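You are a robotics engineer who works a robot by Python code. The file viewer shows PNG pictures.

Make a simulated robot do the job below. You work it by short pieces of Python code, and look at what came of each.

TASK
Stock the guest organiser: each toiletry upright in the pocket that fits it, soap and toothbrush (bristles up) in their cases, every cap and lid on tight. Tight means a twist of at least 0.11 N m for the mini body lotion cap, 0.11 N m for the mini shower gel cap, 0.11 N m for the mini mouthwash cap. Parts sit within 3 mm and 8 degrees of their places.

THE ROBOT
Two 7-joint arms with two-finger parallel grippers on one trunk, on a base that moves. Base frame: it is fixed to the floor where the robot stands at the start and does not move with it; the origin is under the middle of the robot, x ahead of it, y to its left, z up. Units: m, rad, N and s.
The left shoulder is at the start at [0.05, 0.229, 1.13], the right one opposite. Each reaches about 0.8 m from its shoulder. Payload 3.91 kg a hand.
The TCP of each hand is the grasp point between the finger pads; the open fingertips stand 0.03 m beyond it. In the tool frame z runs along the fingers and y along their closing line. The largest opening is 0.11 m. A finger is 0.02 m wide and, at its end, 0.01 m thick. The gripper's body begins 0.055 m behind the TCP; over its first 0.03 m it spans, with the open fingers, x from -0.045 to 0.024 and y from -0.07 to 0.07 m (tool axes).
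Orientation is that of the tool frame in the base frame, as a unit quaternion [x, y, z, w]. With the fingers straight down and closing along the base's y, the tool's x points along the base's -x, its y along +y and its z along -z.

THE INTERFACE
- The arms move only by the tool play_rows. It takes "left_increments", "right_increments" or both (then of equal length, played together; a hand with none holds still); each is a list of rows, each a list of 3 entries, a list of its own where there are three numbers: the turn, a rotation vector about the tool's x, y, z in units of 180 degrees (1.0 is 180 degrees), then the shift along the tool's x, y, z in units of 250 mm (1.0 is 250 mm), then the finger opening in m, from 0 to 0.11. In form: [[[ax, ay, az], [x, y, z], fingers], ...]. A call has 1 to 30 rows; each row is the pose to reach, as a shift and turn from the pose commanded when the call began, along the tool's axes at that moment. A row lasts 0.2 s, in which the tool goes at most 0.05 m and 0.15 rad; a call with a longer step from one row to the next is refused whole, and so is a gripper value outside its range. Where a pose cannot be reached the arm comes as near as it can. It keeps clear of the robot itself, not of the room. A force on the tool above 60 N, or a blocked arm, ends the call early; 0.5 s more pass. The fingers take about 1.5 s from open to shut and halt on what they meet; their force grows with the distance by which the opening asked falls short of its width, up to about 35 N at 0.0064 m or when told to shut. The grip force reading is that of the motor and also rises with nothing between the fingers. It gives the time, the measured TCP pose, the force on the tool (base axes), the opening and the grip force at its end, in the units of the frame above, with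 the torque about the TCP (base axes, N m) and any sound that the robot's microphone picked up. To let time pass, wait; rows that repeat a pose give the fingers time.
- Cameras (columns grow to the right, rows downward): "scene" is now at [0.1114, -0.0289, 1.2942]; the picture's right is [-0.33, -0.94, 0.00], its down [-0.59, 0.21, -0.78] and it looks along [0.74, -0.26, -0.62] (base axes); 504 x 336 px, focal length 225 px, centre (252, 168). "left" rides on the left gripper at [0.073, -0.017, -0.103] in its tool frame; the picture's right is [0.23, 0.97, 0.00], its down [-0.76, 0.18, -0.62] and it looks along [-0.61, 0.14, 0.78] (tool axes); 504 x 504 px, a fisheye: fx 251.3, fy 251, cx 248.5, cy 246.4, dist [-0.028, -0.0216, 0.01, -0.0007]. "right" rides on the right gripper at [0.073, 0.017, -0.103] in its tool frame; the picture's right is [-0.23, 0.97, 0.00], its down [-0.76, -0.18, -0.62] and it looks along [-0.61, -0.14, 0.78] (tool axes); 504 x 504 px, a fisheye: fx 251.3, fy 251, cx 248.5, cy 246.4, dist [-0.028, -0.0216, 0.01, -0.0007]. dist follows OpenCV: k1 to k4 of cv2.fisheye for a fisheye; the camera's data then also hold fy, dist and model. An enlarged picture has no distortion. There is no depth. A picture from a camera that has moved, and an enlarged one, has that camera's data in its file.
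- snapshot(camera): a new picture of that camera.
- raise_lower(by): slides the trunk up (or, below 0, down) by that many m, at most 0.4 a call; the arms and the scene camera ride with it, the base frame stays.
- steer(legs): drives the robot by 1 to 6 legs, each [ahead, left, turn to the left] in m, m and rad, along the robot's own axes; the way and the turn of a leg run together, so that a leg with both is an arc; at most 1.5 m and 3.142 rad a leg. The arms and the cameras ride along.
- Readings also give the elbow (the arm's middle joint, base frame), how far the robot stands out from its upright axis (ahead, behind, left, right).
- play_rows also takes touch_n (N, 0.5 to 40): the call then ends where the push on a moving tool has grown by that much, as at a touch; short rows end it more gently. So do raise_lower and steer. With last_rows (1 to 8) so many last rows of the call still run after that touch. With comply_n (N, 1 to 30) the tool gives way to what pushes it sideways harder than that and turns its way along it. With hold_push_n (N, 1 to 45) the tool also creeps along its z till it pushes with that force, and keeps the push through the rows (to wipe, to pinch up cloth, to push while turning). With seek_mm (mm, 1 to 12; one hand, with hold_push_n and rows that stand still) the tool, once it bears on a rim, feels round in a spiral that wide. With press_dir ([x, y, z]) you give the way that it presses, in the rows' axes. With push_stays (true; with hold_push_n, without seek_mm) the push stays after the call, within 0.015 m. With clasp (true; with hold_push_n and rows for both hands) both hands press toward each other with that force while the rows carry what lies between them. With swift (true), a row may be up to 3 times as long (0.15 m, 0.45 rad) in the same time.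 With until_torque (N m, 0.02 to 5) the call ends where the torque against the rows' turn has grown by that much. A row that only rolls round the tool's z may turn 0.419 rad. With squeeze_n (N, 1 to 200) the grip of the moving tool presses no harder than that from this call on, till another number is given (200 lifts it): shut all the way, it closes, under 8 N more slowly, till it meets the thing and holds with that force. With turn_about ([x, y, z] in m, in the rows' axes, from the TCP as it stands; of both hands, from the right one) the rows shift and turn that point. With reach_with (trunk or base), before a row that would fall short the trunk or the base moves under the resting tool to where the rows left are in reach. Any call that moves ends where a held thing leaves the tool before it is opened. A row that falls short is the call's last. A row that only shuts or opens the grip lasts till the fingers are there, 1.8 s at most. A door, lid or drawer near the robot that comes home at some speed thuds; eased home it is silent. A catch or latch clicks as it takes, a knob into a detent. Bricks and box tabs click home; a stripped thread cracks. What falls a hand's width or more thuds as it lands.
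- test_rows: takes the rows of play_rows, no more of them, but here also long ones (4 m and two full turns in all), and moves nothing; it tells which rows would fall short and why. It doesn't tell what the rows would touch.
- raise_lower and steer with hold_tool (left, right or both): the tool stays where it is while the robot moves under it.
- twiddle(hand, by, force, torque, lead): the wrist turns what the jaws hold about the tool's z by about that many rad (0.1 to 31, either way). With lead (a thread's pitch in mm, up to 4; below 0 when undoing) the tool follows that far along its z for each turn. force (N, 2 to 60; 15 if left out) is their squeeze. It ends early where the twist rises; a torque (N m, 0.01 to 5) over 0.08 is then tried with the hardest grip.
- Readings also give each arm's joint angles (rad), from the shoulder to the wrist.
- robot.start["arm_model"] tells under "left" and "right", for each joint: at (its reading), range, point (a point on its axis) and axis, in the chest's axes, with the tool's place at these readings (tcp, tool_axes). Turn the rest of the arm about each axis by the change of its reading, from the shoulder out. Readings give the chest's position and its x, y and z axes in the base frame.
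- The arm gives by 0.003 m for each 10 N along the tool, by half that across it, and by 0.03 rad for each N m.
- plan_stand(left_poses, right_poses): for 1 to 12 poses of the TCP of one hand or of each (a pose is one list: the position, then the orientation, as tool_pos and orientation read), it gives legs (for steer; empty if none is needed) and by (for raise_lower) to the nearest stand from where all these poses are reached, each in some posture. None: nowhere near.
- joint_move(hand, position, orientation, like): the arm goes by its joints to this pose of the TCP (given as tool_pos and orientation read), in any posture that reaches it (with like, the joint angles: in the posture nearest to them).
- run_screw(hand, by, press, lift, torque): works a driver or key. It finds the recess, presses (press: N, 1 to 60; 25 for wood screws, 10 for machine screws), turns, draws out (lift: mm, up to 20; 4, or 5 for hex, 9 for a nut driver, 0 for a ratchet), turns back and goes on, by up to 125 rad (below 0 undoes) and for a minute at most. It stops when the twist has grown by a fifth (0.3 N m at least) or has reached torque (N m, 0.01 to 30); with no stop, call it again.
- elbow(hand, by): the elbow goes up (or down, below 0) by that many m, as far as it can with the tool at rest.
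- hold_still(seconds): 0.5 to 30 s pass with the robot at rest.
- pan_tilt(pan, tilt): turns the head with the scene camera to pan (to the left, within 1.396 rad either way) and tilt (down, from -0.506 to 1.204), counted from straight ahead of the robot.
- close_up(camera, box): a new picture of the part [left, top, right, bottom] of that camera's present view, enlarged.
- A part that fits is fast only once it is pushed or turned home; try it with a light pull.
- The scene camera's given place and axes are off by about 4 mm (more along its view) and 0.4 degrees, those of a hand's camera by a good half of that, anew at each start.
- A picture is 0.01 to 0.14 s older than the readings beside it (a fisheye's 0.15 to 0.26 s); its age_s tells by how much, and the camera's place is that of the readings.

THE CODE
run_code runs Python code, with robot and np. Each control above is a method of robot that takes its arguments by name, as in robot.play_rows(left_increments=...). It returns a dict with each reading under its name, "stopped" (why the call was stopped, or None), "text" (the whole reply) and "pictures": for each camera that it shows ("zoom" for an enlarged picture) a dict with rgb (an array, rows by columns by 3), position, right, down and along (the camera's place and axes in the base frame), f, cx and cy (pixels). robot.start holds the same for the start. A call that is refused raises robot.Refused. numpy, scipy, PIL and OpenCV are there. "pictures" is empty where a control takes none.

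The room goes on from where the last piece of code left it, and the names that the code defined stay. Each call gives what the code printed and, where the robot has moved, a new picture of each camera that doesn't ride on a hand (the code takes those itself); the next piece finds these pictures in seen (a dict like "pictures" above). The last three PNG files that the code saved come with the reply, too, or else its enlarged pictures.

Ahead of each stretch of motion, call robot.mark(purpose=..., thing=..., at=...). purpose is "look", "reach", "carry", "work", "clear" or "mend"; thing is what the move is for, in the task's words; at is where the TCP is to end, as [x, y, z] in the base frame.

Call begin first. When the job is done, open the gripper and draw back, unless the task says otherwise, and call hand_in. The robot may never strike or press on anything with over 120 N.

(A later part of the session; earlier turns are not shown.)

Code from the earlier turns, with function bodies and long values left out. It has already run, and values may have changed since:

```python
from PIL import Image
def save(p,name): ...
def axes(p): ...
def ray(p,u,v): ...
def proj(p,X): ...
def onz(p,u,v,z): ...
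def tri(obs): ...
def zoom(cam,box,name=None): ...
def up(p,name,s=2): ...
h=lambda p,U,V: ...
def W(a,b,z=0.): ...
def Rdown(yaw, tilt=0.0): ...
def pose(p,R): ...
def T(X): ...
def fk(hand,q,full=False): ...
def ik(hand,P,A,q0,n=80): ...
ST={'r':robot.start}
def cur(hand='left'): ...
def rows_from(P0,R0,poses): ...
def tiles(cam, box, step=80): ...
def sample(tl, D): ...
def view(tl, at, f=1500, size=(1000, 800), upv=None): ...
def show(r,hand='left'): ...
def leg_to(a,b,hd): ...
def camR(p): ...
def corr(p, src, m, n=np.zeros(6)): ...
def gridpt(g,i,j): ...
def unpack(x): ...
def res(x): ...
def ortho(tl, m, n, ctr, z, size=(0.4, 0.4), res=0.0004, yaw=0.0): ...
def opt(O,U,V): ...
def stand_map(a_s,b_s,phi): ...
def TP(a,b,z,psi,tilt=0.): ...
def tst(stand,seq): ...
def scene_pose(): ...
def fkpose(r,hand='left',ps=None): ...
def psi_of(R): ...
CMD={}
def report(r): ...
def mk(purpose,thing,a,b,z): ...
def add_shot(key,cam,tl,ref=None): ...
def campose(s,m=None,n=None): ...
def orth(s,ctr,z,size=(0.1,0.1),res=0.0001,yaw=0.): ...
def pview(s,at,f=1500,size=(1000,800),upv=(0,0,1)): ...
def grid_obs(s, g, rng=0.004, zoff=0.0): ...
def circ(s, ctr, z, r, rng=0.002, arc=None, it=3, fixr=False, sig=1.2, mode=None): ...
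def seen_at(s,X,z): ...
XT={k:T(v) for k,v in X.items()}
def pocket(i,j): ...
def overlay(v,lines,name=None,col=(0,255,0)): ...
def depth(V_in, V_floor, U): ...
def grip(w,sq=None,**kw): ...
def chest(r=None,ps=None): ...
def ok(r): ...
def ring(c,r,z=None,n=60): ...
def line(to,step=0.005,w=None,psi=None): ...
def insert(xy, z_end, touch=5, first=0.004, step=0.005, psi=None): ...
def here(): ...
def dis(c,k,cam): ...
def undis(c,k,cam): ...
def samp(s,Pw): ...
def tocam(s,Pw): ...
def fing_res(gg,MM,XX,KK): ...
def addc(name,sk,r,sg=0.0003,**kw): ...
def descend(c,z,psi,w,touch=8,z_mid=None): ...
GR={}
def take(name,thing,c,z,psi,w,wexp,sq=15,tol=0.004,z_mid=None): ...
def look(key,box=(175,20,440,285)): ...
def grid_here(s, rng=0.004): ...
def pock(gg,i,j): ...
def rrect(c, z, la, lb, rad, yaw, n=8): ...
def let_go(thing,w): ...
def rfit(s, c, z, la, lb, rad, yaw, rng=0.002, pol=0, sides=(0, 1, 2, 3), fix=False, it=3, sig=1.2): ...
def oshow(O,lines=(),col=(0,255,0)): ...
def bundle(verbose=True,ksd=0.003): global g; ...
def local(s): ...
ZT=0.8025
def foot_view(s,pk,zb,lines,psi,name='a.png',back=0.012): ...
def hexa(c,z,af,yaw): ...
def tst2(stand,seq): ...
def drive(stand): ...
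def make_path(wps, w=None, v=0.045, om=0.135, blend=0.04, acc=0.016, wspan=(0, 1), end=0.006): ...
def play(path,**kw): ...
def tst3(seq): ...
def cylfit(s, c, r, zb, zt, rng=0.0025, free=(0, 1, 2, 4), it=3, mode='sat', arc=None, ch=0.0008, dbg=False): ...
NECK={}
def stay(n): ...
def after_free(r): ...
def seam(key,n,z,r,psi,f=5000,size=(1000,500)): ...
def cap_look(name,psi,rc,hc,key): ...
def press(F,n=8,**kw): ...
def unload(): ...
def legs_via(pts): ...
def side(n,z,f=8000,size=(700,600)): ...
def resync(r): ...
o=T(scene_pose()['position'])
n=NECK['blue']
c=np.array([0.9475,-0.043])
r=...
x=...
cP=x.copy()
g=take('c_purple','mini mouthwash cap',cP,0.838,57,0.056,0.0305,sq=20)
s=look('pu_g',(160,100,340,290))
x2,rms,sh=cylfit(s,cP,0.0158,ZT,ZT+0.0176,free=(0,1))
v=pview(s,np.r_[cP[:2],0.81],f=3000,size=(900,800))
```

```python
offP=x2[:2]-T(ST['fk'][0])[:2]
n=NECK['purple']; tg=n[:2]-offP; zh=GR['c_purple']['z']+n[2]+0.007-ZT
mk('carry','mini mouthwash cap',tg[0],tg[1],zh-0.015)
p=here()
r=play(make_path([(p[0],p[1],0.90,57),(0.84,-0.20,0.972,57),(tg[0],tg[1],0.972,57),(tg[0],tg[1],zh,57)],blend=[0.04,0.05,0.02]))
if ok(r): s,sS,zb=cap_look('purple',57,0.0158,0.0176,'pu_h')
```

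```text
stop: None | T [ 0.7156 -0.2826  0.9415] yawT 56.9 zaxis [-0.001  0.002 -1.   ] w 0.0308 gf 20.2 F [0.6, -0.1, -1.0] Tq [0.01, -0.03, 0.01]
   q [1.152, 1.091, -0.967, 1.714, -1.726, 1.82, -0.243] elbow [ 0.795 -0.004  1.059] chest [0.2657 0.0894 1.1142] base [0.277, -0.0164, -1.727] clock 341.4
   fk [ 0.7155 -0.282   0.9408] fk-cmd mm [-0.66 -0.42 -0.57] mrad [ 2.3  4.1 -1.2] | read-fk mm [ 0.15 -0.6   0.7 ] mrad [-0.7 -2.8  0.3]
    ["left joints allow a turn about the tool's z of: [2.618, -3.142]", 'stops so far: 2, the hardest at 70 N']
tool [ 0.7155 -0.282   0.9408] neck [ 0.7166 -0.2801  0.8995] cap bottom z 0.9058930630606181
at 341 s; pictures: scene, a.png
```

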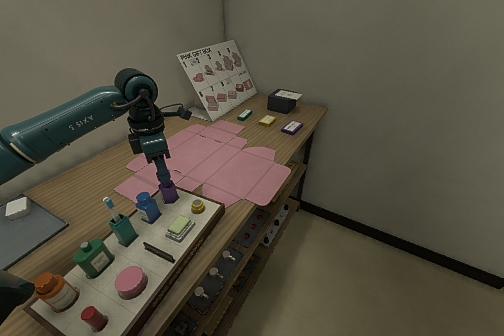

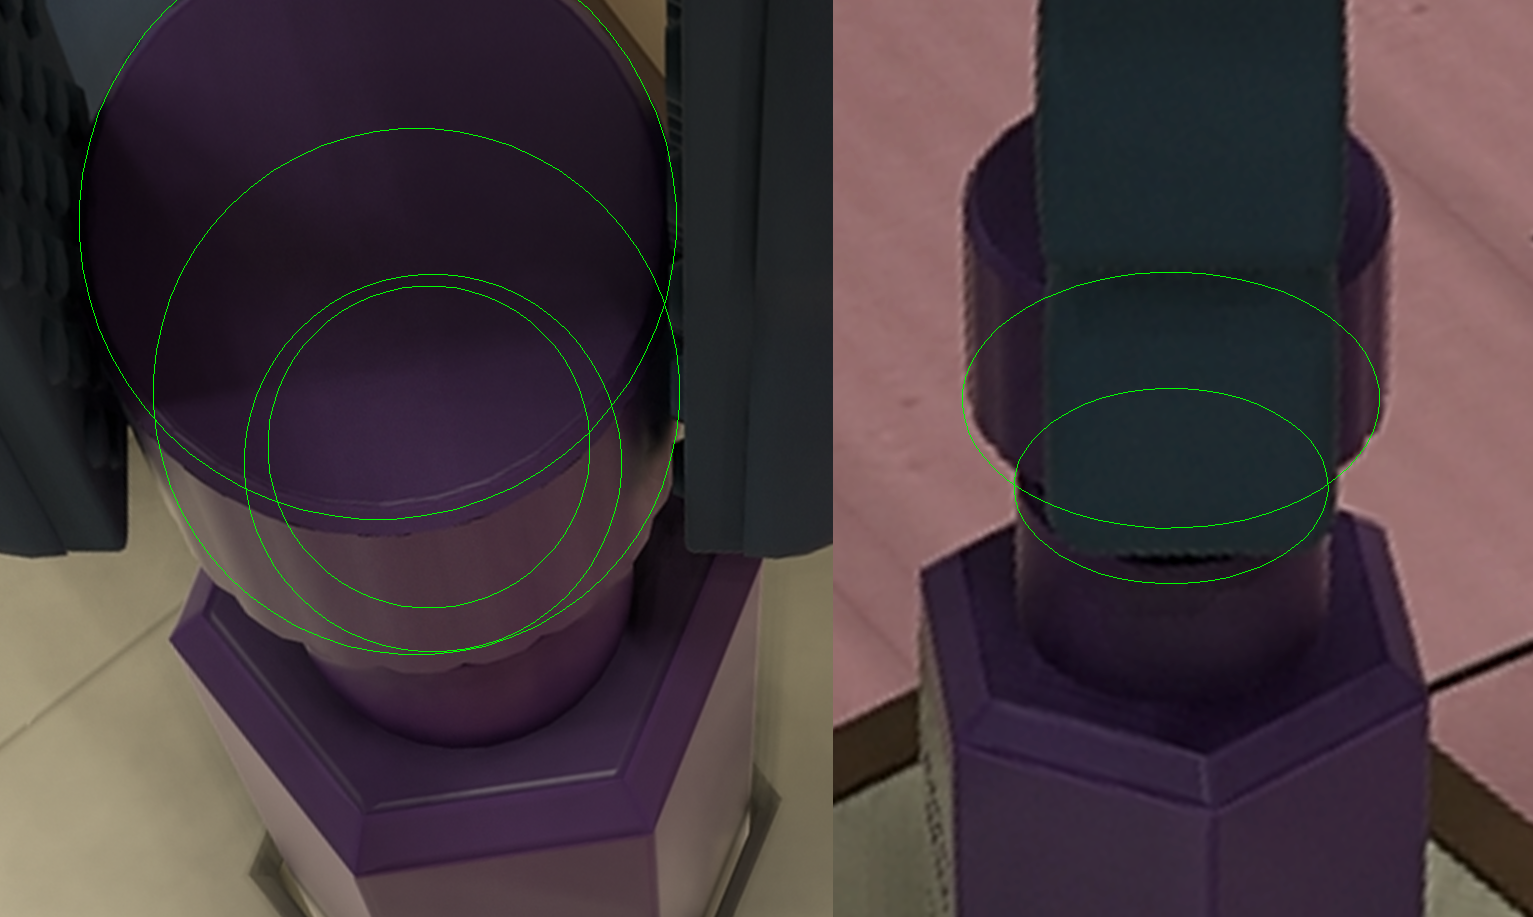

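```python
p=here(); 
r=insert((p[0]+0.0005,p[1]+0.0006),0.9215,touch=4,first=0.003,step=0.004)
print('cap bottom',ZT+T(ST['fk'][0])[2]-GR['c_purple']['z'], 'below neck top mm',(NECK['purple'][2]-(ZT+T(ST['fk'][0])[2]-GR['c_purple']['z']))*1e3)
s,sS,zb=cap_look('purple',57,0.0158,0.0176,'pu_i')
```

```text
stop: stopped in row 6 (left hand): the force on the tool changed by as much as was asked; the commanded pose now lies on the row's line, as far along as the tool got | T [ 0.7168 -0.2808  0.9226] yawT 56.9 zaxis [-0.001  0.002 -1.   ] w 0.0308 gf 20.1 F [1.4, -0.9, 0.9] Tq [-0.01, 0.0, -0.01]
   q [1.119, 1.096, -0.979, 1.716, -1.744, 1.78, -0.246] elbow [0.792 0.003 1.054] chest [0.2657 0.0895 1.1142] base [0.277, -0.0164, -1.727] clock 343.4
   fk [ 0.716  -0.2817  0.9241] fk-cmd mm [-0.67 -0.67  2.6 ] mrad [2.3 2.4 0.3] | read-fk mm [ 0.87  0.92 -1.5 ] mrad [-0.8 -1.2 -1.3]
    ["left joints allow a turn about the tool's z of: [2.618, -3.316]", 'stops so far: 2, the hardest at 70 N', "stopped in row 6 (left hand): the force on the tool changed by as much as was asked; the commanded pose now lies on the row's line, as far along as the tool got"]
cap bottom 0.8891905971726262 below neck top mm 10.27481232889893
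tool [ 0.716  -0.2817  0.9241] neck [ 0.7166 -0.2801  0.8995] cap bottom z 0.8891905971726262
at 343 s; pictures: scene, a.png
```

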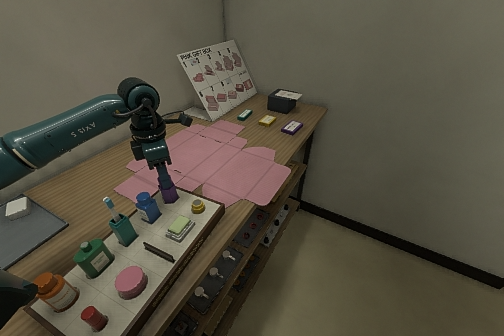

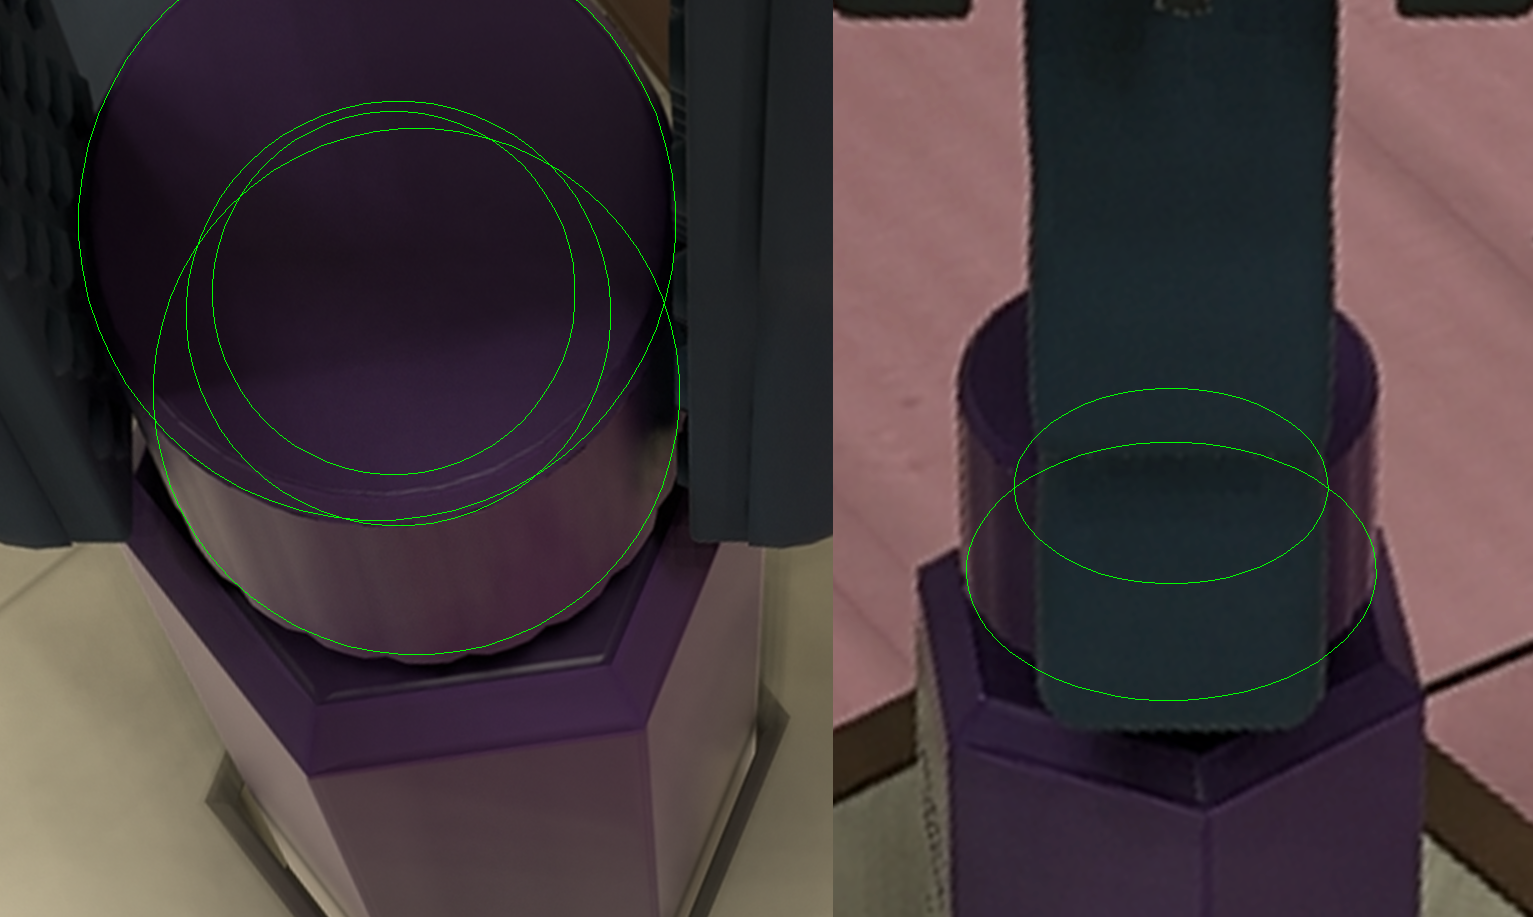

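```python
CMD['P']=ST['fk'][0].copy(); p=here(); z_start=p[2]; mk('work','mini mouthwash cap',p[0],p[1],p[2]-0.004)
r=robot.twiddle(hand='left',by=12.5,force=15,torque=0.17,lead=3.0)
report(r); resync(r); print('sank mm',(z_start-here()[2])*1e3, CMD['psi'])
n=NECK['purple']; s=look('pu_t',(160,100,340,290))
print(cylfit(s,n,0.0158,0.885,0.9026,free=(0,1,4),mode='int'))
v=pview(s,np.r_[n[:2],0.892],f=2600,size=(800,700))
Image.fromarray(np.hstack([np.array(v['rgb']),np.array(side(n,0.895,f=6000,size=(800,700)))])).save('a.png')
```

```text
stop: the twist at the wrist rose to the torque asked for | T [ 0.7156 -0.2835  0.9209] yawT 99.6 zaxis [ 0.001 -0.003 -1.   ] w 0.0476 gf 0.1 F [-0.4, -0.8, 0.1] Tq [-0.02, 0.02, 0.01]
   q [1.011, 1.061, -0.841, 1.717, -1.806, 1.827, 0.483] elbow [ 0.787 -0.     1.036] chest [0.2657 0.0895 1.1142] base [0.277, -0.0164, -1.727] clock 387.9
   fk [ 0.7165 -0.2821  0.9198] fk-cmd mm [ 0.55 -0.37 -4.27] mrad [ -1.4   0.2 743.6] | read-fk mm [-0.98 -1.46  1.07] mrad [-1.4 -0.4 -0.3]
    ['stops so far: 2, the hardest at 70 N', 'fingers rolled: 9.18', 'strokes: 6', 'stopped: the twist at the wrist rose to the torque asked for']
sank mm 4.2678563331604025 99.60796187362213
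(array([ 0.7159, -0.2809,  0.0158,  0.885 ,  0.9031]), 0.151, 0.67)
at 388 s; pictures: scene, a.png
```

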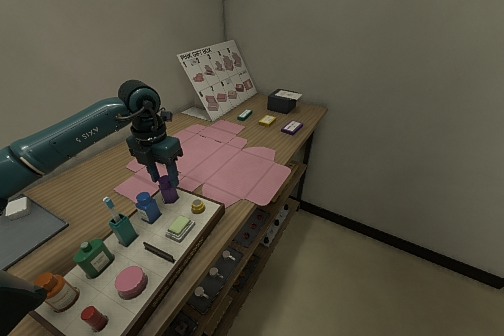

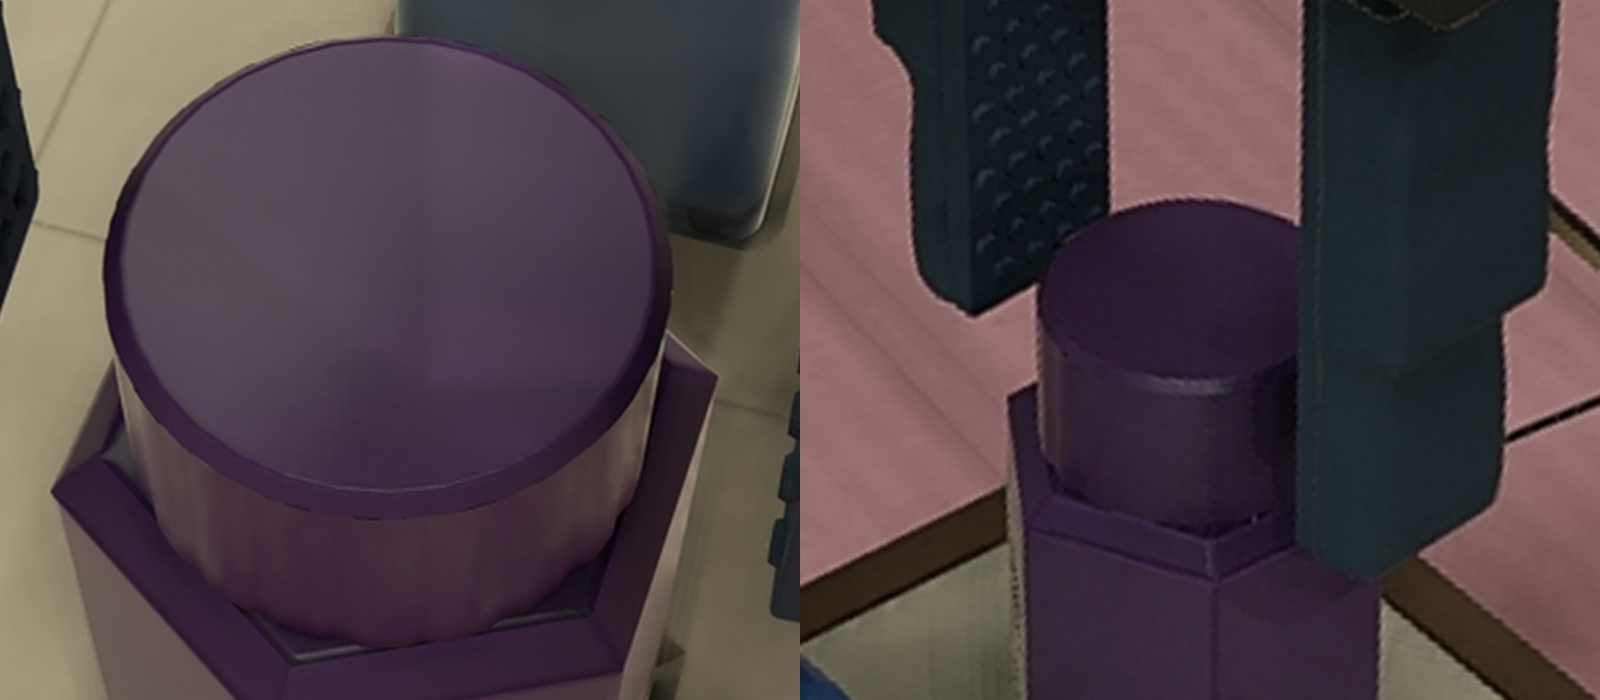

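```python
c=np.array([1.0878,-0.007]); p=here()
t=tst3([(p[0],p[1],0.975,95),(0.85,-0.22,0.975,55),(c[0],c[1],0.93,15),(c[0],c[1],0.885,15),(c[0],c[1],0.838,15)]); print(t)
if t.startswith('every'):
    mk('reach','mini shower gel cap',c[0],c[1],0.838)
    r=play(make_path([(p[0],p[1],0.975,98),(0.85,-0.22,0.975,58),(c[0]-0.004,c[1]-0.003,0.93,15),(c[0],c[1],0.885,15)],w=0.046,blend=[0.025,0.05,0.03],wspan=(0.15,1)))
    if ok(r):
        s=look('gr_c',(160,130,340,310))
        x,rms,sh=cylfit(s,c,0.0123,ZT,ZT+0.0175); print(x,rms,sh)
        v=pview(s,np.r_[c,0.81],f=4000,size=(900,800))
        Image.fromarray(np.array(overlay(v,[ring(x,x[2],x[3]),ring(x,x[2],x[4]-0.0008)]))).save('a.png')
        Image.fromarray(robot.snapshot(camera='left')['pictures']['left']['rgb']).resize((1008,1008),Image.LANCZOS).save('b.png')
```

```text
every row is in reach
stop: None | T [ 1.0886 -0.0065  0.8858] yawT 14.9 zaxis [ 0.  0. -1.] w 0.0462 gf 0.1 F [0.2, 0.0, 0.0] Tq [-0.02, 0.01, -0.01]
   q [0.962, 1.461, -0.972, 0.574, -1.599, 1.513, -2.431] elbow [0.809 0.107 1.096] chest [0.2663 0.0898 1.113 ] base [0.277, -0.0164, -1.727] clock 391.7
   fk [ 1.088  -0.0067  0.8855] fk-cmd mm [0.19 0.32 0.46] mrad [-0.  -1.1 -4.2] | read-fk mm [0.63 0.2  0.34] mrad [0.  1.1 2.3]
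    ["left joints allow a turn about the tool's z of: [0.524, -5.411]", 'stops so far: 2, the hardest at 70 N']
[ 1.0865 -0.0072  0.0125  0.8025  0.8201] 0.074 0.96
at 392 s; pictures: scene, a.png, b.png
```

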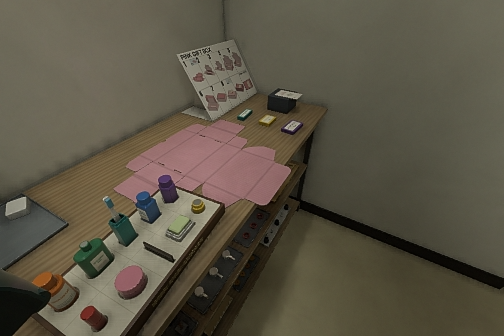

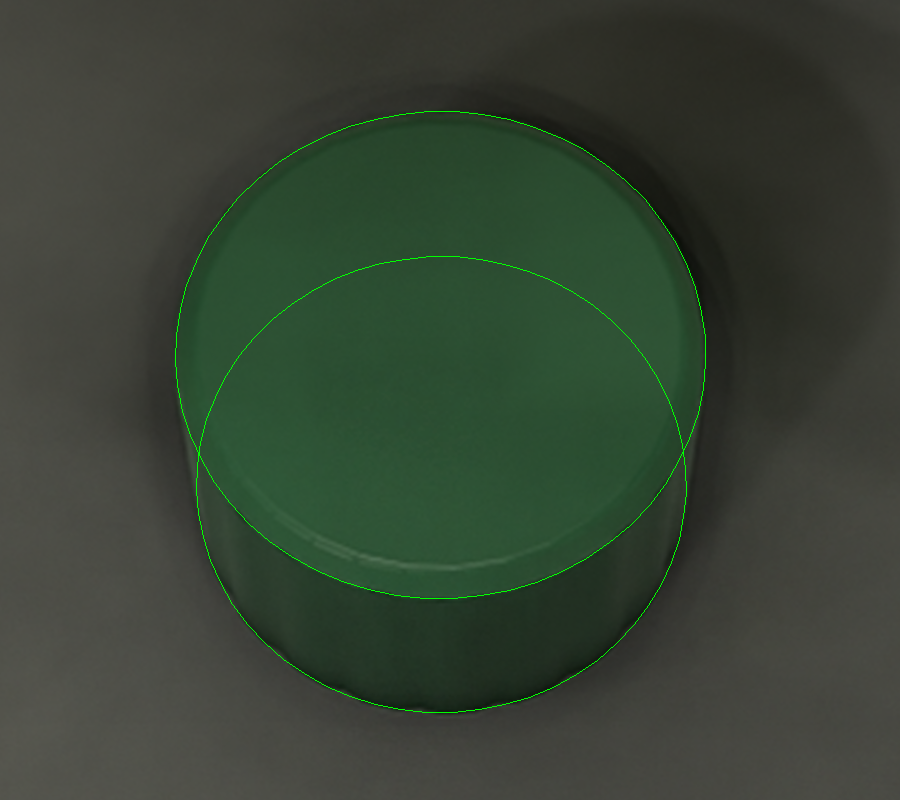

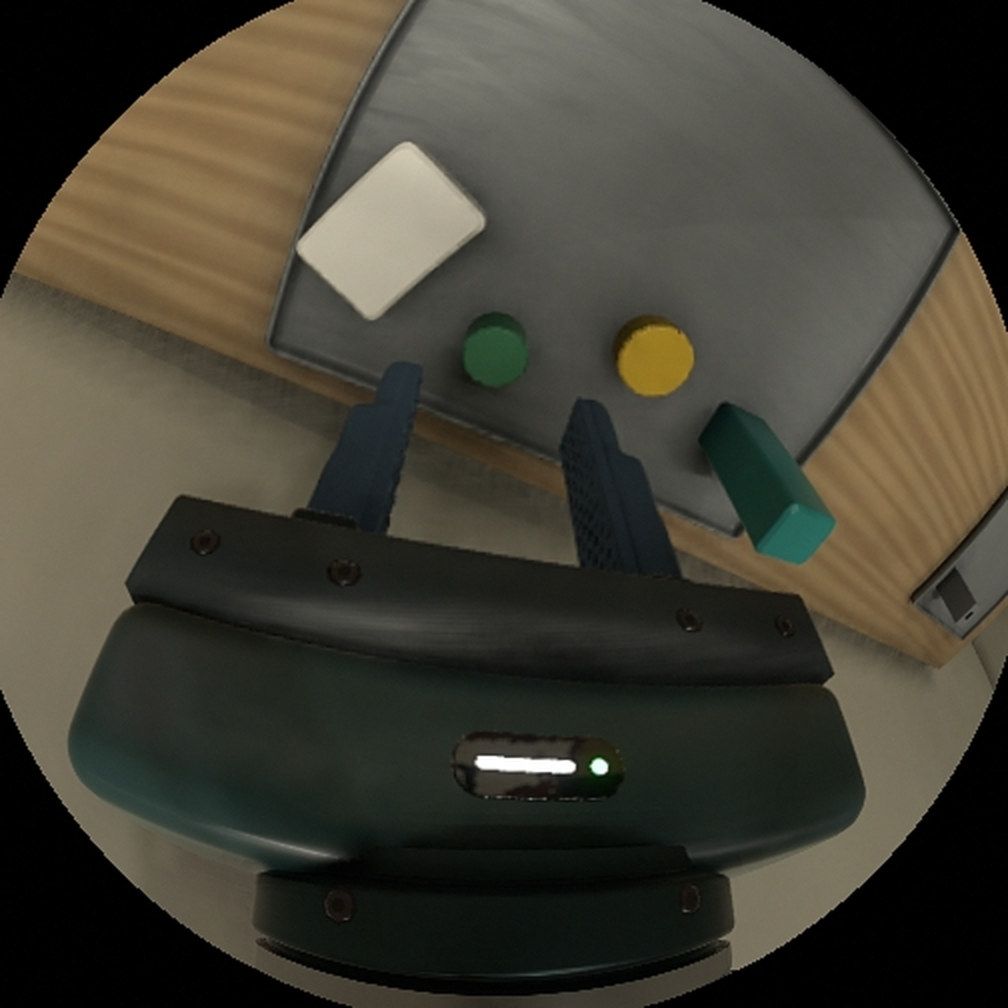

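```python
cG=x.copy()
sT=look('tray_g',(135,55,430,295))
print('yel',cylfit(sT,np.array([1.0593,0.0507]),0.016,ZT,ZT+0.013))
print('white',rfit(sT,np.array([1.062,-0.062]),0.8215,0.056,0.042,0.005,-23,rng=0.004,pol=-1))
print(XT.get('c_white'),XT.get('c_teal'))
O=orth(sT,np.array([1.069,0.114]),0.877,size=(0.06,0.06),res=0.0001,yaw=0); A_=oshow(O,[])
O2=orth(sT,np.array([1.062,-0.062]),0.8215,size=(0.09,0.09),res=0.00015,yaw=0); B_=oshow(O2,[])
Image.fromarray(np.hstack([np.array(A_),np.array(B_)])).save('b.png')
g=take('c_green','mini shower gel cap',cG,0.838,15,0.046,0.024,sq=20); print(g,GR['c_green'])
s=look('gr_g',(160,100,340,290))
x2,rms,sh=cylfit(s,cG,0.0125,ZT,ZT+0.0176,free=(0,1)); print(x2,rms,sh, 'off tool mm',((x2[:2]-T(ST['fk'][0])[:2])*1e3).round(2))
v=pview(s,np.r_[cG[:2],0.81],f=3000,size=(900,800))
Image.fromarray(np.array(overlay(v,[ring(x2,x2[2],x2[3]),ring(x2,x2[2],x2[4]-0.0008)]))).save('a.png')
```

```text
yel (array([1.0583, 0.0502, 0.016 , 0.8025, 0.8149]), 0.083, 0.96)
white (array([ 1.0598, -0.0628,  0.8215]), -22.771114697460728, array([0.0562, 0.0422]), 0.015, 1.0)
[ 1.0622 -0.0612  0.8223] [1.069  0.1145 0.8774]
stop: None | T [ 1.0869 -0.007   0.8397] yawT 14.9 zaxis [ 0.  0. -1.] w 0.0462 gf 0.0 F [-1.0, -0.1, 0.5] Tq [0.01, 0.0, 0.01]
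   q [0.843, 1.412, -0.998, 0.518, -1.494, 1.405, -2.457] elbow [0.807 0.098 1.077] chest [0.2663 0.0897 1.1129] base [0.277, -0.0164, -1.727] clock 394.0
   fk [ 1.0868 -0.0067  0.8392] fk-cmd mm [0.27 0.49 1.16] mrad [ 0.4 -0.6 -3.5] | read-fk mm [ 0.14 -0.34  0.54] mrad [-0.4  0.6  1.6]
    ["left joints allow a turn about the tool's z of: [0.524, -5.411]", 'stops so far: 2, the hardest at 70 N']
stop: None | T [ 1.0869 -0.0069  0.8396] yawT 14.9 zaxis [ 0.  0. -1.] w 0.0244 gf 17.4 F [0.0, 0.2, 0.1] Tq [-0.03, 0.02, -0.03]
   q [0.843, 1.412, -0.998, 0.517, -1.494, 1.405, -2.457] elbow [0.809 0.099 1.077] chest [0.2662 0.0897 1.1129] base [0.277, -0.0164, -1.727] clock 395.4
   fk [ 1.0869 -0.0063  0.8392] fk-cmd mm [0.38 0.87 1.2 ] mrad [ 0.5 -0.8 -2.5] | read-fk mm [-0.   -0.63  0.4 ] mrad [-0.5  0.8  0.6]
    ["left joints allow a turn about the tool's z of: [0.524, -5.411]", 'stops so far: 2, the hardest at 70 N']
True {'P': array([ 1.011 , -0.3989,  0.8392]), 'R': Rotation.from_matrix(array([[-0.9939,  0.1105,  0.0009],
                            [ 0.1105,  0.9939,  0.0002],
                            [-0.0009,  0.0003, -1.    ]])), 'c': array([ 1.0865, -0.0072,  0.0125,  0.8025,  0.8201]), 'w': 0.0244, 'z': np.float64(0.8392038605678849)}
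[ 1.087  -0.0061  0.0125  0.8025  0.8201] 0.111 0.79 off tool mm [0.09 0.26]
at 395 s; pictures: scene, b.png, a.png
```

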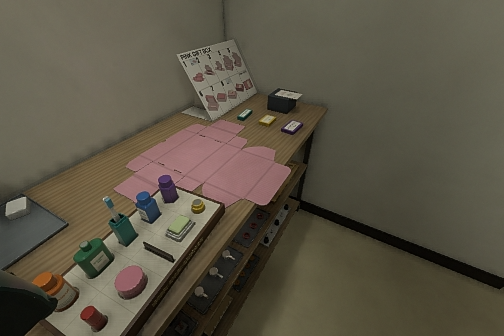

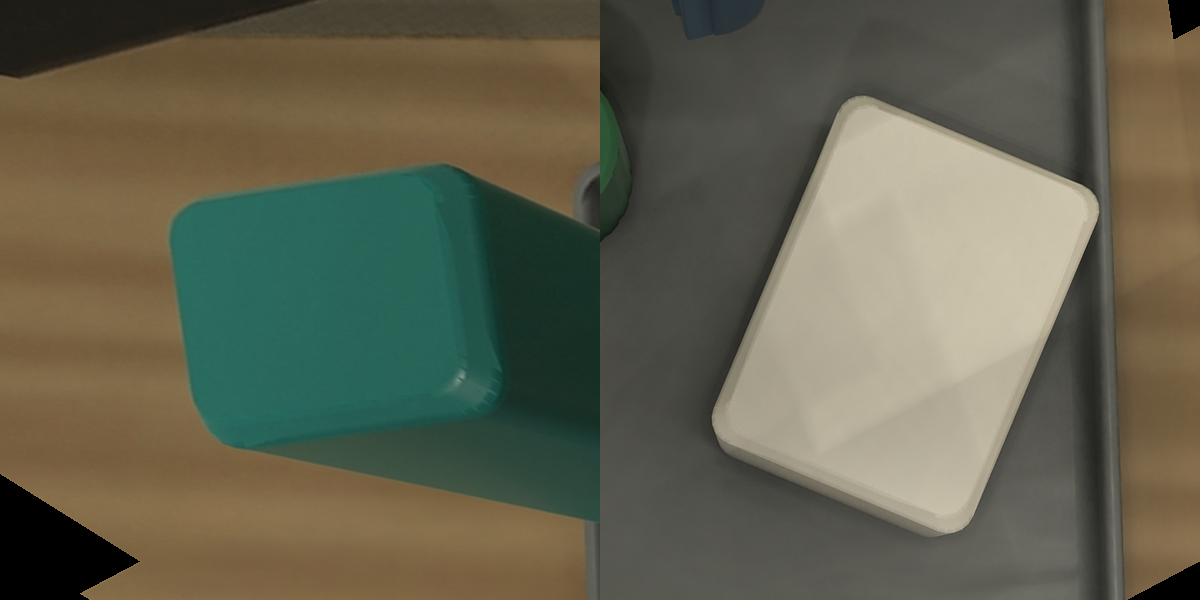

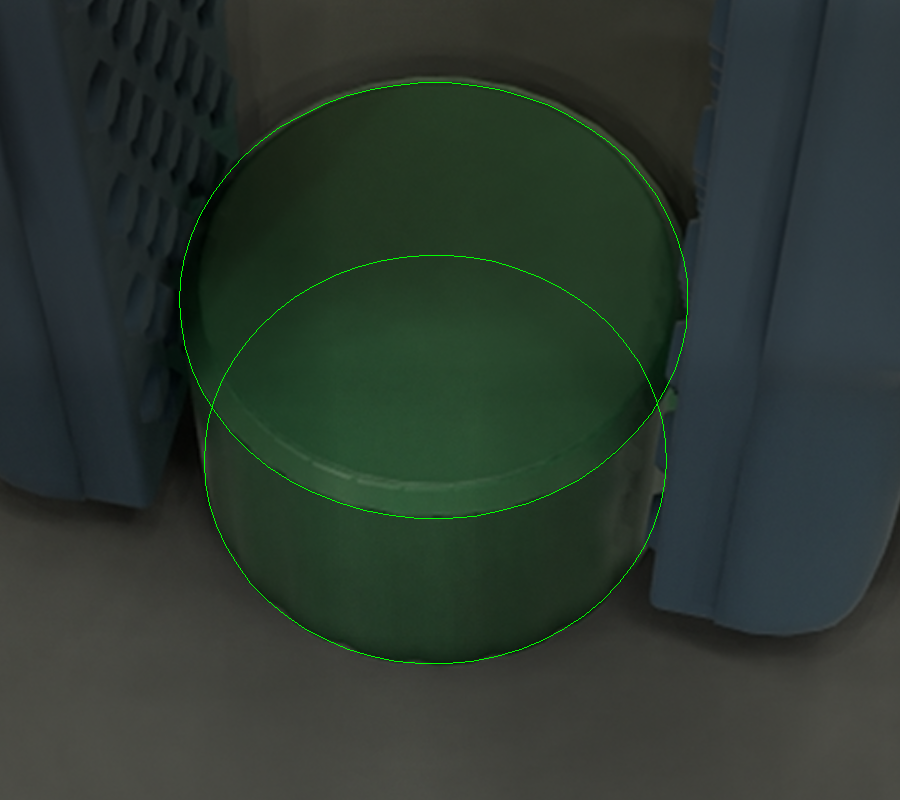

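```python
n=NECK['green']; tg=n[:2].copy(); zh=GR['c_green']['z']+n[2]+0.007-ZT
mk('carry','mini shower gel cap',tg[0],tg[1],zh-0.016)
p=here()
r=play(make_path([(p[0]-0.002,p[1],0.90,15),(0.88,-0.05,0.982,52),(tg[0],tg[1],0.982,82),(tg[0],tg[1],zh,82)],blend=[0.04,0.05,0.02]))
if ok(r): s,sS,zb=cap_look('green',82,0.0125,0.0176,'gr_h')
```

```text
stop: None | T [ 0.699  -0.0715  0.9523] yawT 82.1 zaxis [ 0.003 -0.002 -1.   ] w 0.0241 gf 20.7 F [0.2, -0.2, 0.4] Tq [0.02, 0.01, -0.02]
   q [0.874, 1.944, -0.881, 2.409, -1.393, 1.414, 0.185] elbow [0.776 0.216 1.186] chest [0.2658 0.0888 1.1134] base [0.277, -0.0164, -1.727] clock 398.7
   fk [ 0.6982 -0.0713  0.9532] fk-cmd mm [-0.89  0.65  0.41] mrad [-0.7 -1.7  0.9] | read-fk mm [ 0.71 -0.23 -0.93] mrad [-1.8 -1.4  1.2]
    ["left joints allow a turn about the tool's z of: [3.142, -2.793]", 'stops so far: 2, the hardest at 70 N']
tool [ 0.6982 -0.0713  0.9532] neck [ 0.6991 -0.0719  0.9091] cap bottom z 0.9165276322497822
at 399 s; pictures: scene, a.png
```

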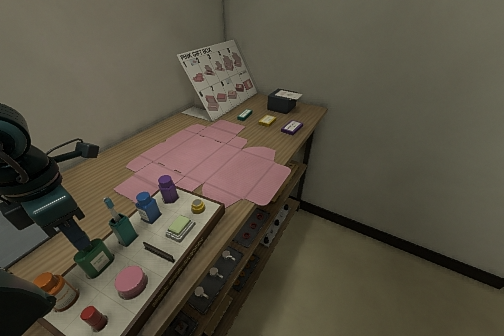

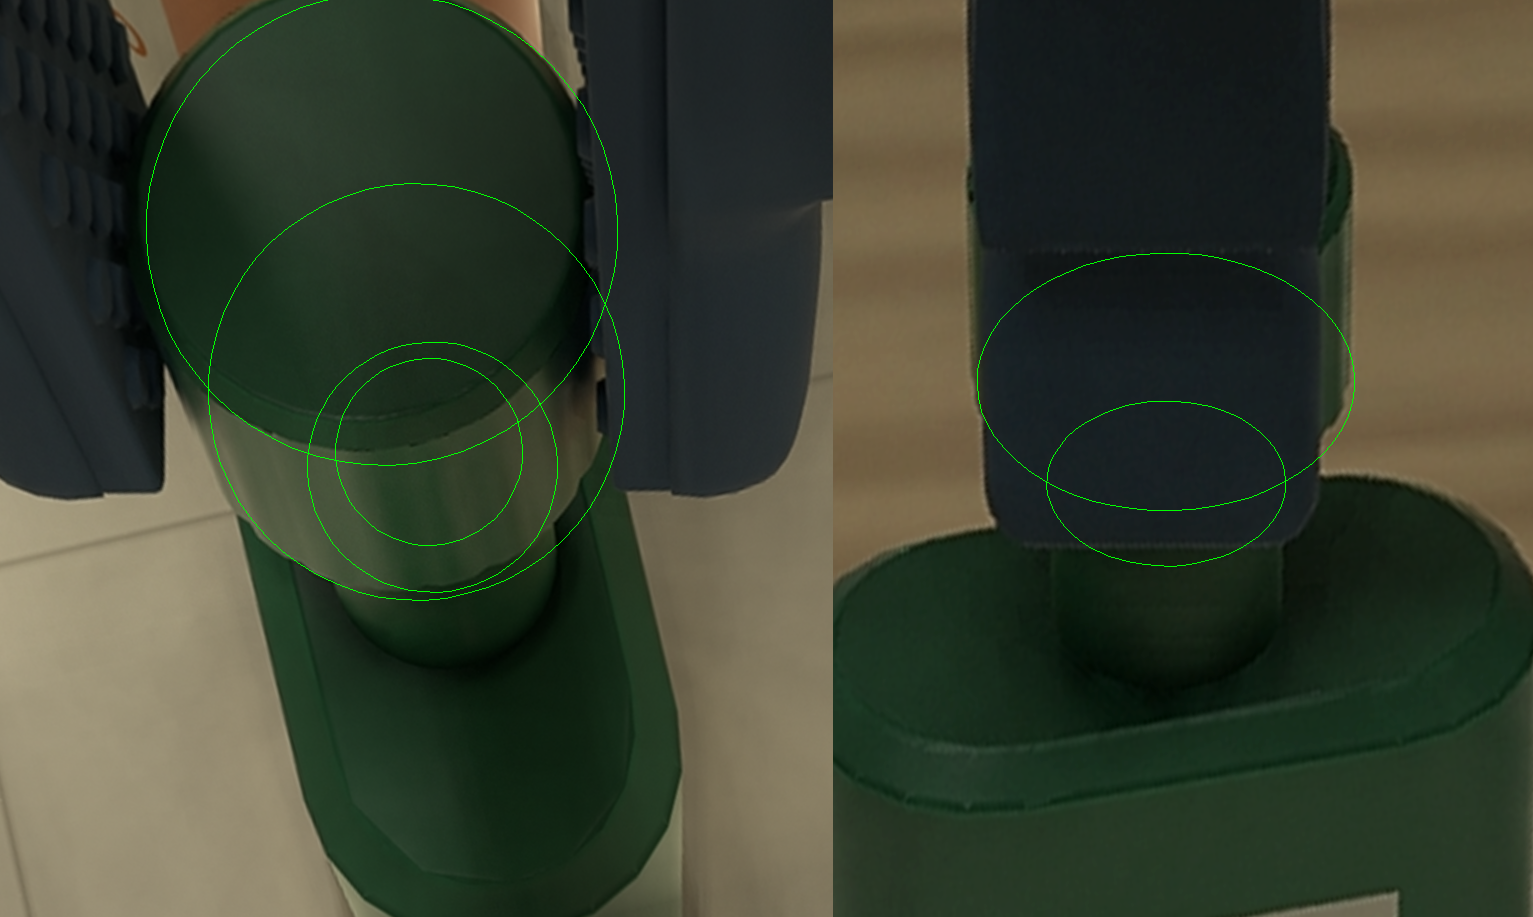

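```python
p=here()
r=insert((p[0]+0.0011,p[1]-0.0006),0.9335,touch=4,first=0.003,step=0.004)
print('below neck top mm',(NECK['green'][2]-(ZT+T(ST['fk'][0])[2]-GR['c_green']['z']))*1e3)
s,sS,zb=cap_look('green',82,0.0125,0.0176,'gr_i')
```

```text
stop: stopped in row 6 (left hand): the force on the tool changed by as much as was asked; the commanded pose now lies on the row's line, as far along as the tool got | T [ 0.6996 -0.0713  0.9367] yawT 82.1 zaxis [ 0.003 -0.002 -1.   ] w 0.0241 gf 21.0 F [0.1, -0.2, -0.2] Tq [0.03, 0.04, -0.02]
   q [0.845, 1.936, -0.929, 2.409, -1.447, 1.36, 0.19] elbow [0.777 0.215 1.185] chest [0.2658 0.0888 1.1134] base [0.277, -0.0164, -1.727] clock 400.7
   fk [ 0.6996 -0.0716  0.9357] fk-cmd mm [-0.59  0.86  2.2 ] mrad [-0.5 -1.3  1.2] | read-fk mm [-0.    0.32  1.  ] mrad [-2.  -1.8  0.9]
    ["left joints allow a turn about the tool's z of: [3.142, -2.793]", 'stops so far: 2, the hardest at 70 N', "stopped in row 6 (left hand): the force on the tool changed by as much as was asked; the commanded pose now lies on the row's line, as far along as the tool got"]
below neck top mm 10.12285686983805
tool [ 0.6996 -0.0716  0.9357] neck [ 0.6991 -0.0719  0.9091] cap bottom z 0.8989922780332575
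at 401 s; pictures: scene, a.png
```

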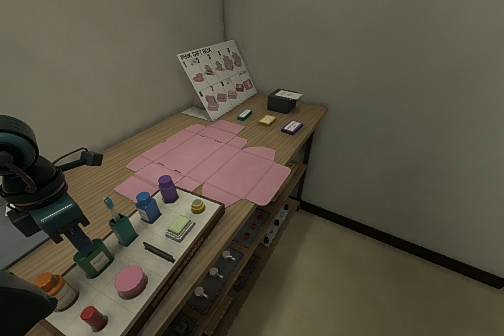

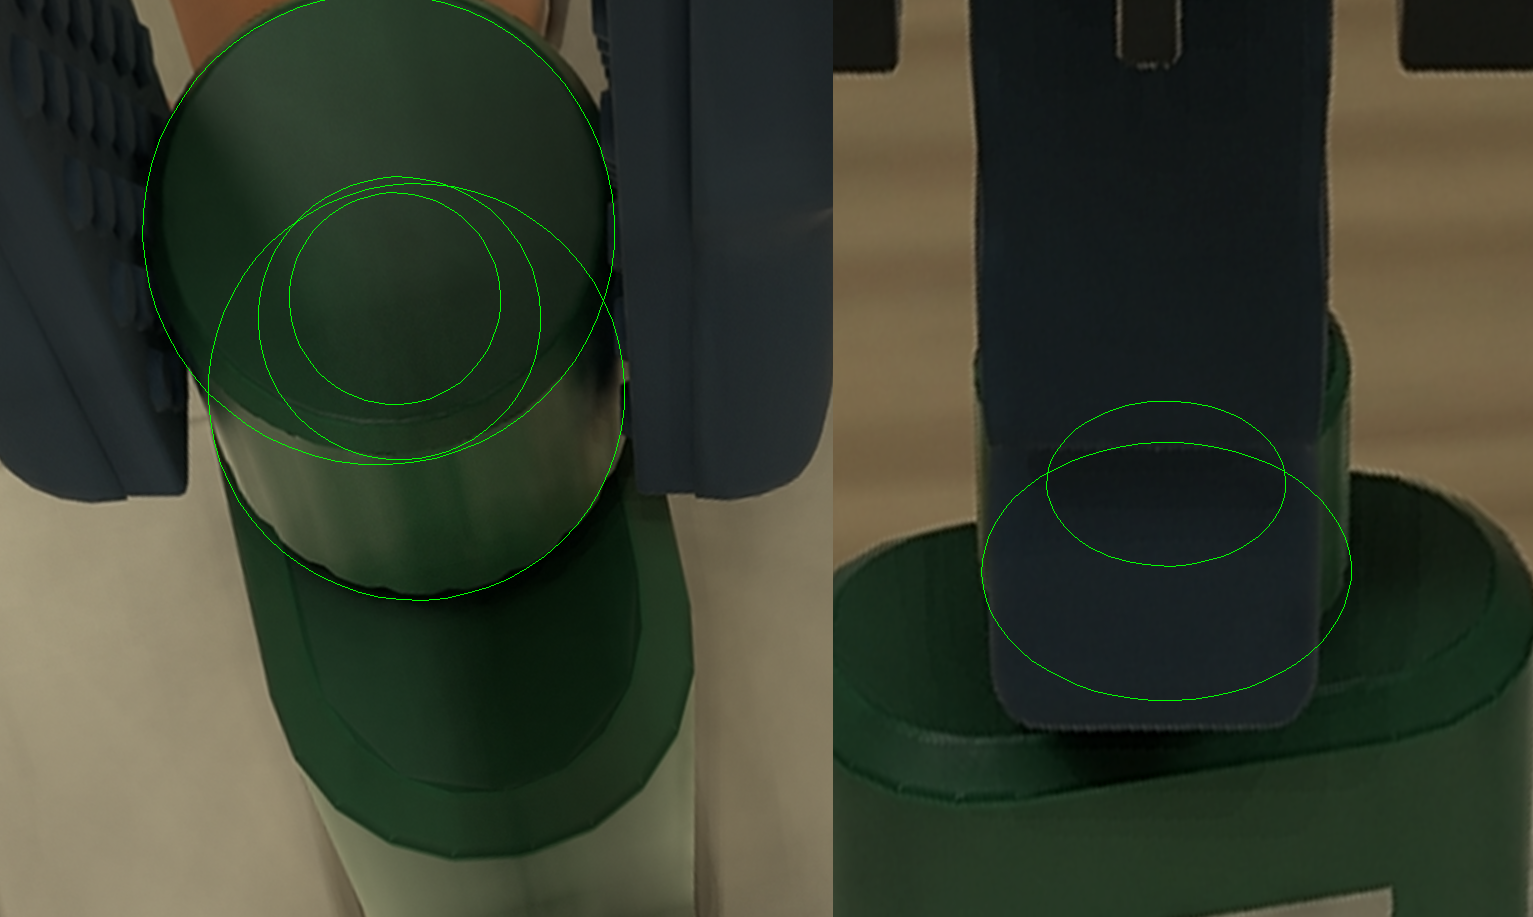

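```python
CMD['P']=ST['fk'][0].copy(); p=here(); z_start=p[2]; mk('work','mini shower gel cap',p[0],p[1],p[2]-0.004)
r=robot.twiddle(hand='left',by=12.5,force=15,torque=0.17,lead=3.0)
report(r); resync(r); print('sank mm',(z_start-here()[2])*1e3, CMD['psi'])
n=NECK['green']; s=look('gr_t',(160,100,340,290))
print(cylfit(s,n,0.0125,0.895,0.9126,free=(0,1,4),mode='int'))
v=pview(s,np.r_[n[:2],0.902],f=2600,size=(800,700))
Image.fromarray(np.hstack([np.array(v['rgb']),np.array(side(n,0.905,f=6000,size=(800,700)))])).save('a.png')
```

```text
stop: the twist at the wrist rose to the torque asked for | T [ 0.6986 -0.0731  0.9309] yawT 62.2 zaxis [ 0.003 -0.003 -1.   ] w 0.0381 gf 0.0 F [-0.2, 0.6, 0.3] Tq [0.0, 0.01, 0.02]
   q [0.56, 2.028, -0.747, 2.412, -1.407, 1.196, -0.169] elbow [0.769 0.201 1.228] chest [0.2658 0.0888 1.1134] base [0.277, -0.0164, -1.727] clock 444.2
   fk [ 0.6987 -0.0725  0.9309] fk-cmd mm [-0.98 -0.9  -4.83] mrad [  -3.1   -2.3 -345.7] | read-fk mm [-0.04 -0.58  0.03] mrad [ 0.4 -0.9 -0.5]
    ['stops so far: 2, the hardest at 70 N', 'fingers rolled: 9.268', 'strokes: 6', 'stopped: the twist at the wrist rose to the torque asked for']
sank mm 4.82837885453824 62.19287628870159
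(array([ 0.6987, -0.0723,  0.0125,  0.895 ,  0.9131]), 0.11, 0.88)
at 444 s; pictures: scene, a.png
```

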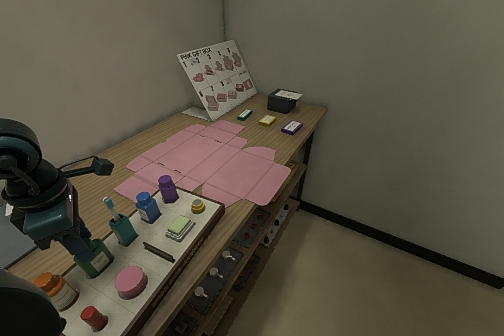

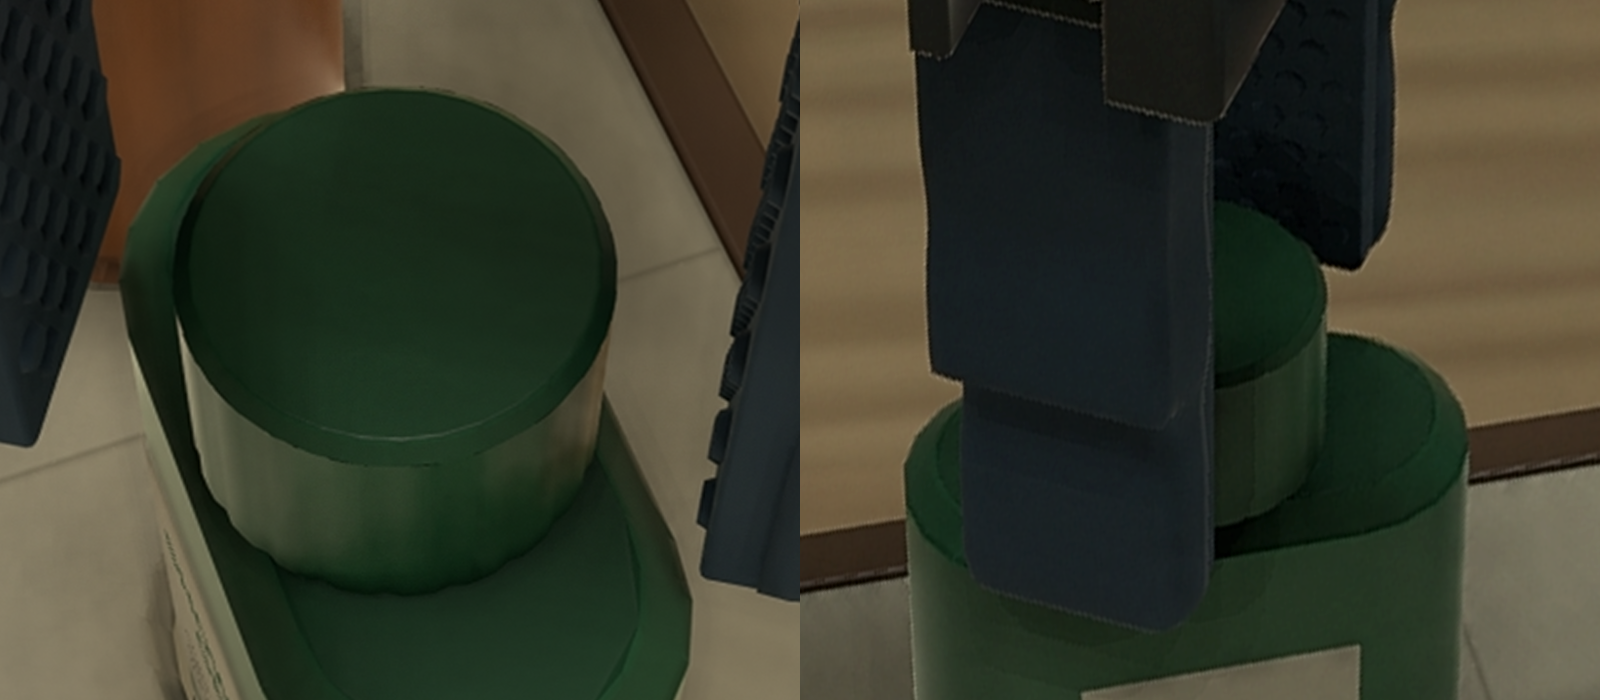

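```python
c=np.array([1.0583,0.0502]); p=here()
t=tst3([(p[0],p[1],0.98,62),(0.87,-0.01,0.975,56),(c[0],c[1],0.93,50),(c[0],c[1],0.885,50),(c[0],c[1],0.8345,50)]); print(t)
if t.startswith('every'):
    mk('reach','eye balm lid',c[0],c[1],0.8345)
    r=play(make_path([(p[0],p[1],0.982,62),(0.87,-0.015,0.975,56),(c[0]-0.003,c[1]-0.002,0.935,50),(c[0],c[1],0.885,50)],w=0.05,blend=[0.025,0.05,0.03],wspan=(0.15,1)))
    if ok(r):
        s=look('ye_c',(160,130,340,310))
        x,rms,sh=cylfit(s,c,0.016,ZT,ZT+0.0125); print(x,rms,sh)
        v=pview(s,np.r_[c,0.81],f=4000,size=(900,800))
        Image.fromarray(np.array(overlay(v,[ring(x,x[2],x[3]),ring(x,x[2],x[4]-0.0008)]))).save('a.png')
        Image.fromarray(robot.snapshot(camera='left')['pictures']['left']['rgb']).resize((1008,1008),Image.LANCZOS).save('b.png')
```

```text
every row is in reach
stop: None | T [1.0592 0.0506 0.8848] yawT 50.2 zaxis [ 0.     0.003 -1.   ] w 0.0502 gf 0.1 F [-0.6, -0.4, -0.9] Tq [0.02, 0.03, 0.01]
   q [0.7, 1.772, -1.19, 0.949, -1.155, 1.286, -1.759] elbow [0.796 0.175 1.153] chest [0.2658 0.0888 1.1134] base [0.277, -0.0164, -1.727] clock 447.5
   fk [1.0585 0.0511 0.8849] fk-cmd mm [ 0.18  0.85 -0.15] mrad [ 3.2 -0.5  1.8] | read-fk mm [ 0.69 -0.41 -0.05] mrad [-0.4  0.   1. ]
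    ["left joints allow a turn about the tool's z of: [1.222, -4.887]", 'stops so far: 2, the hardest at 70 N']
[1.0583 0.0511 0.0162 0.8025 0.8146] 0.079 0.96
at 447 s; pictures: scene, a.png, b.png
```

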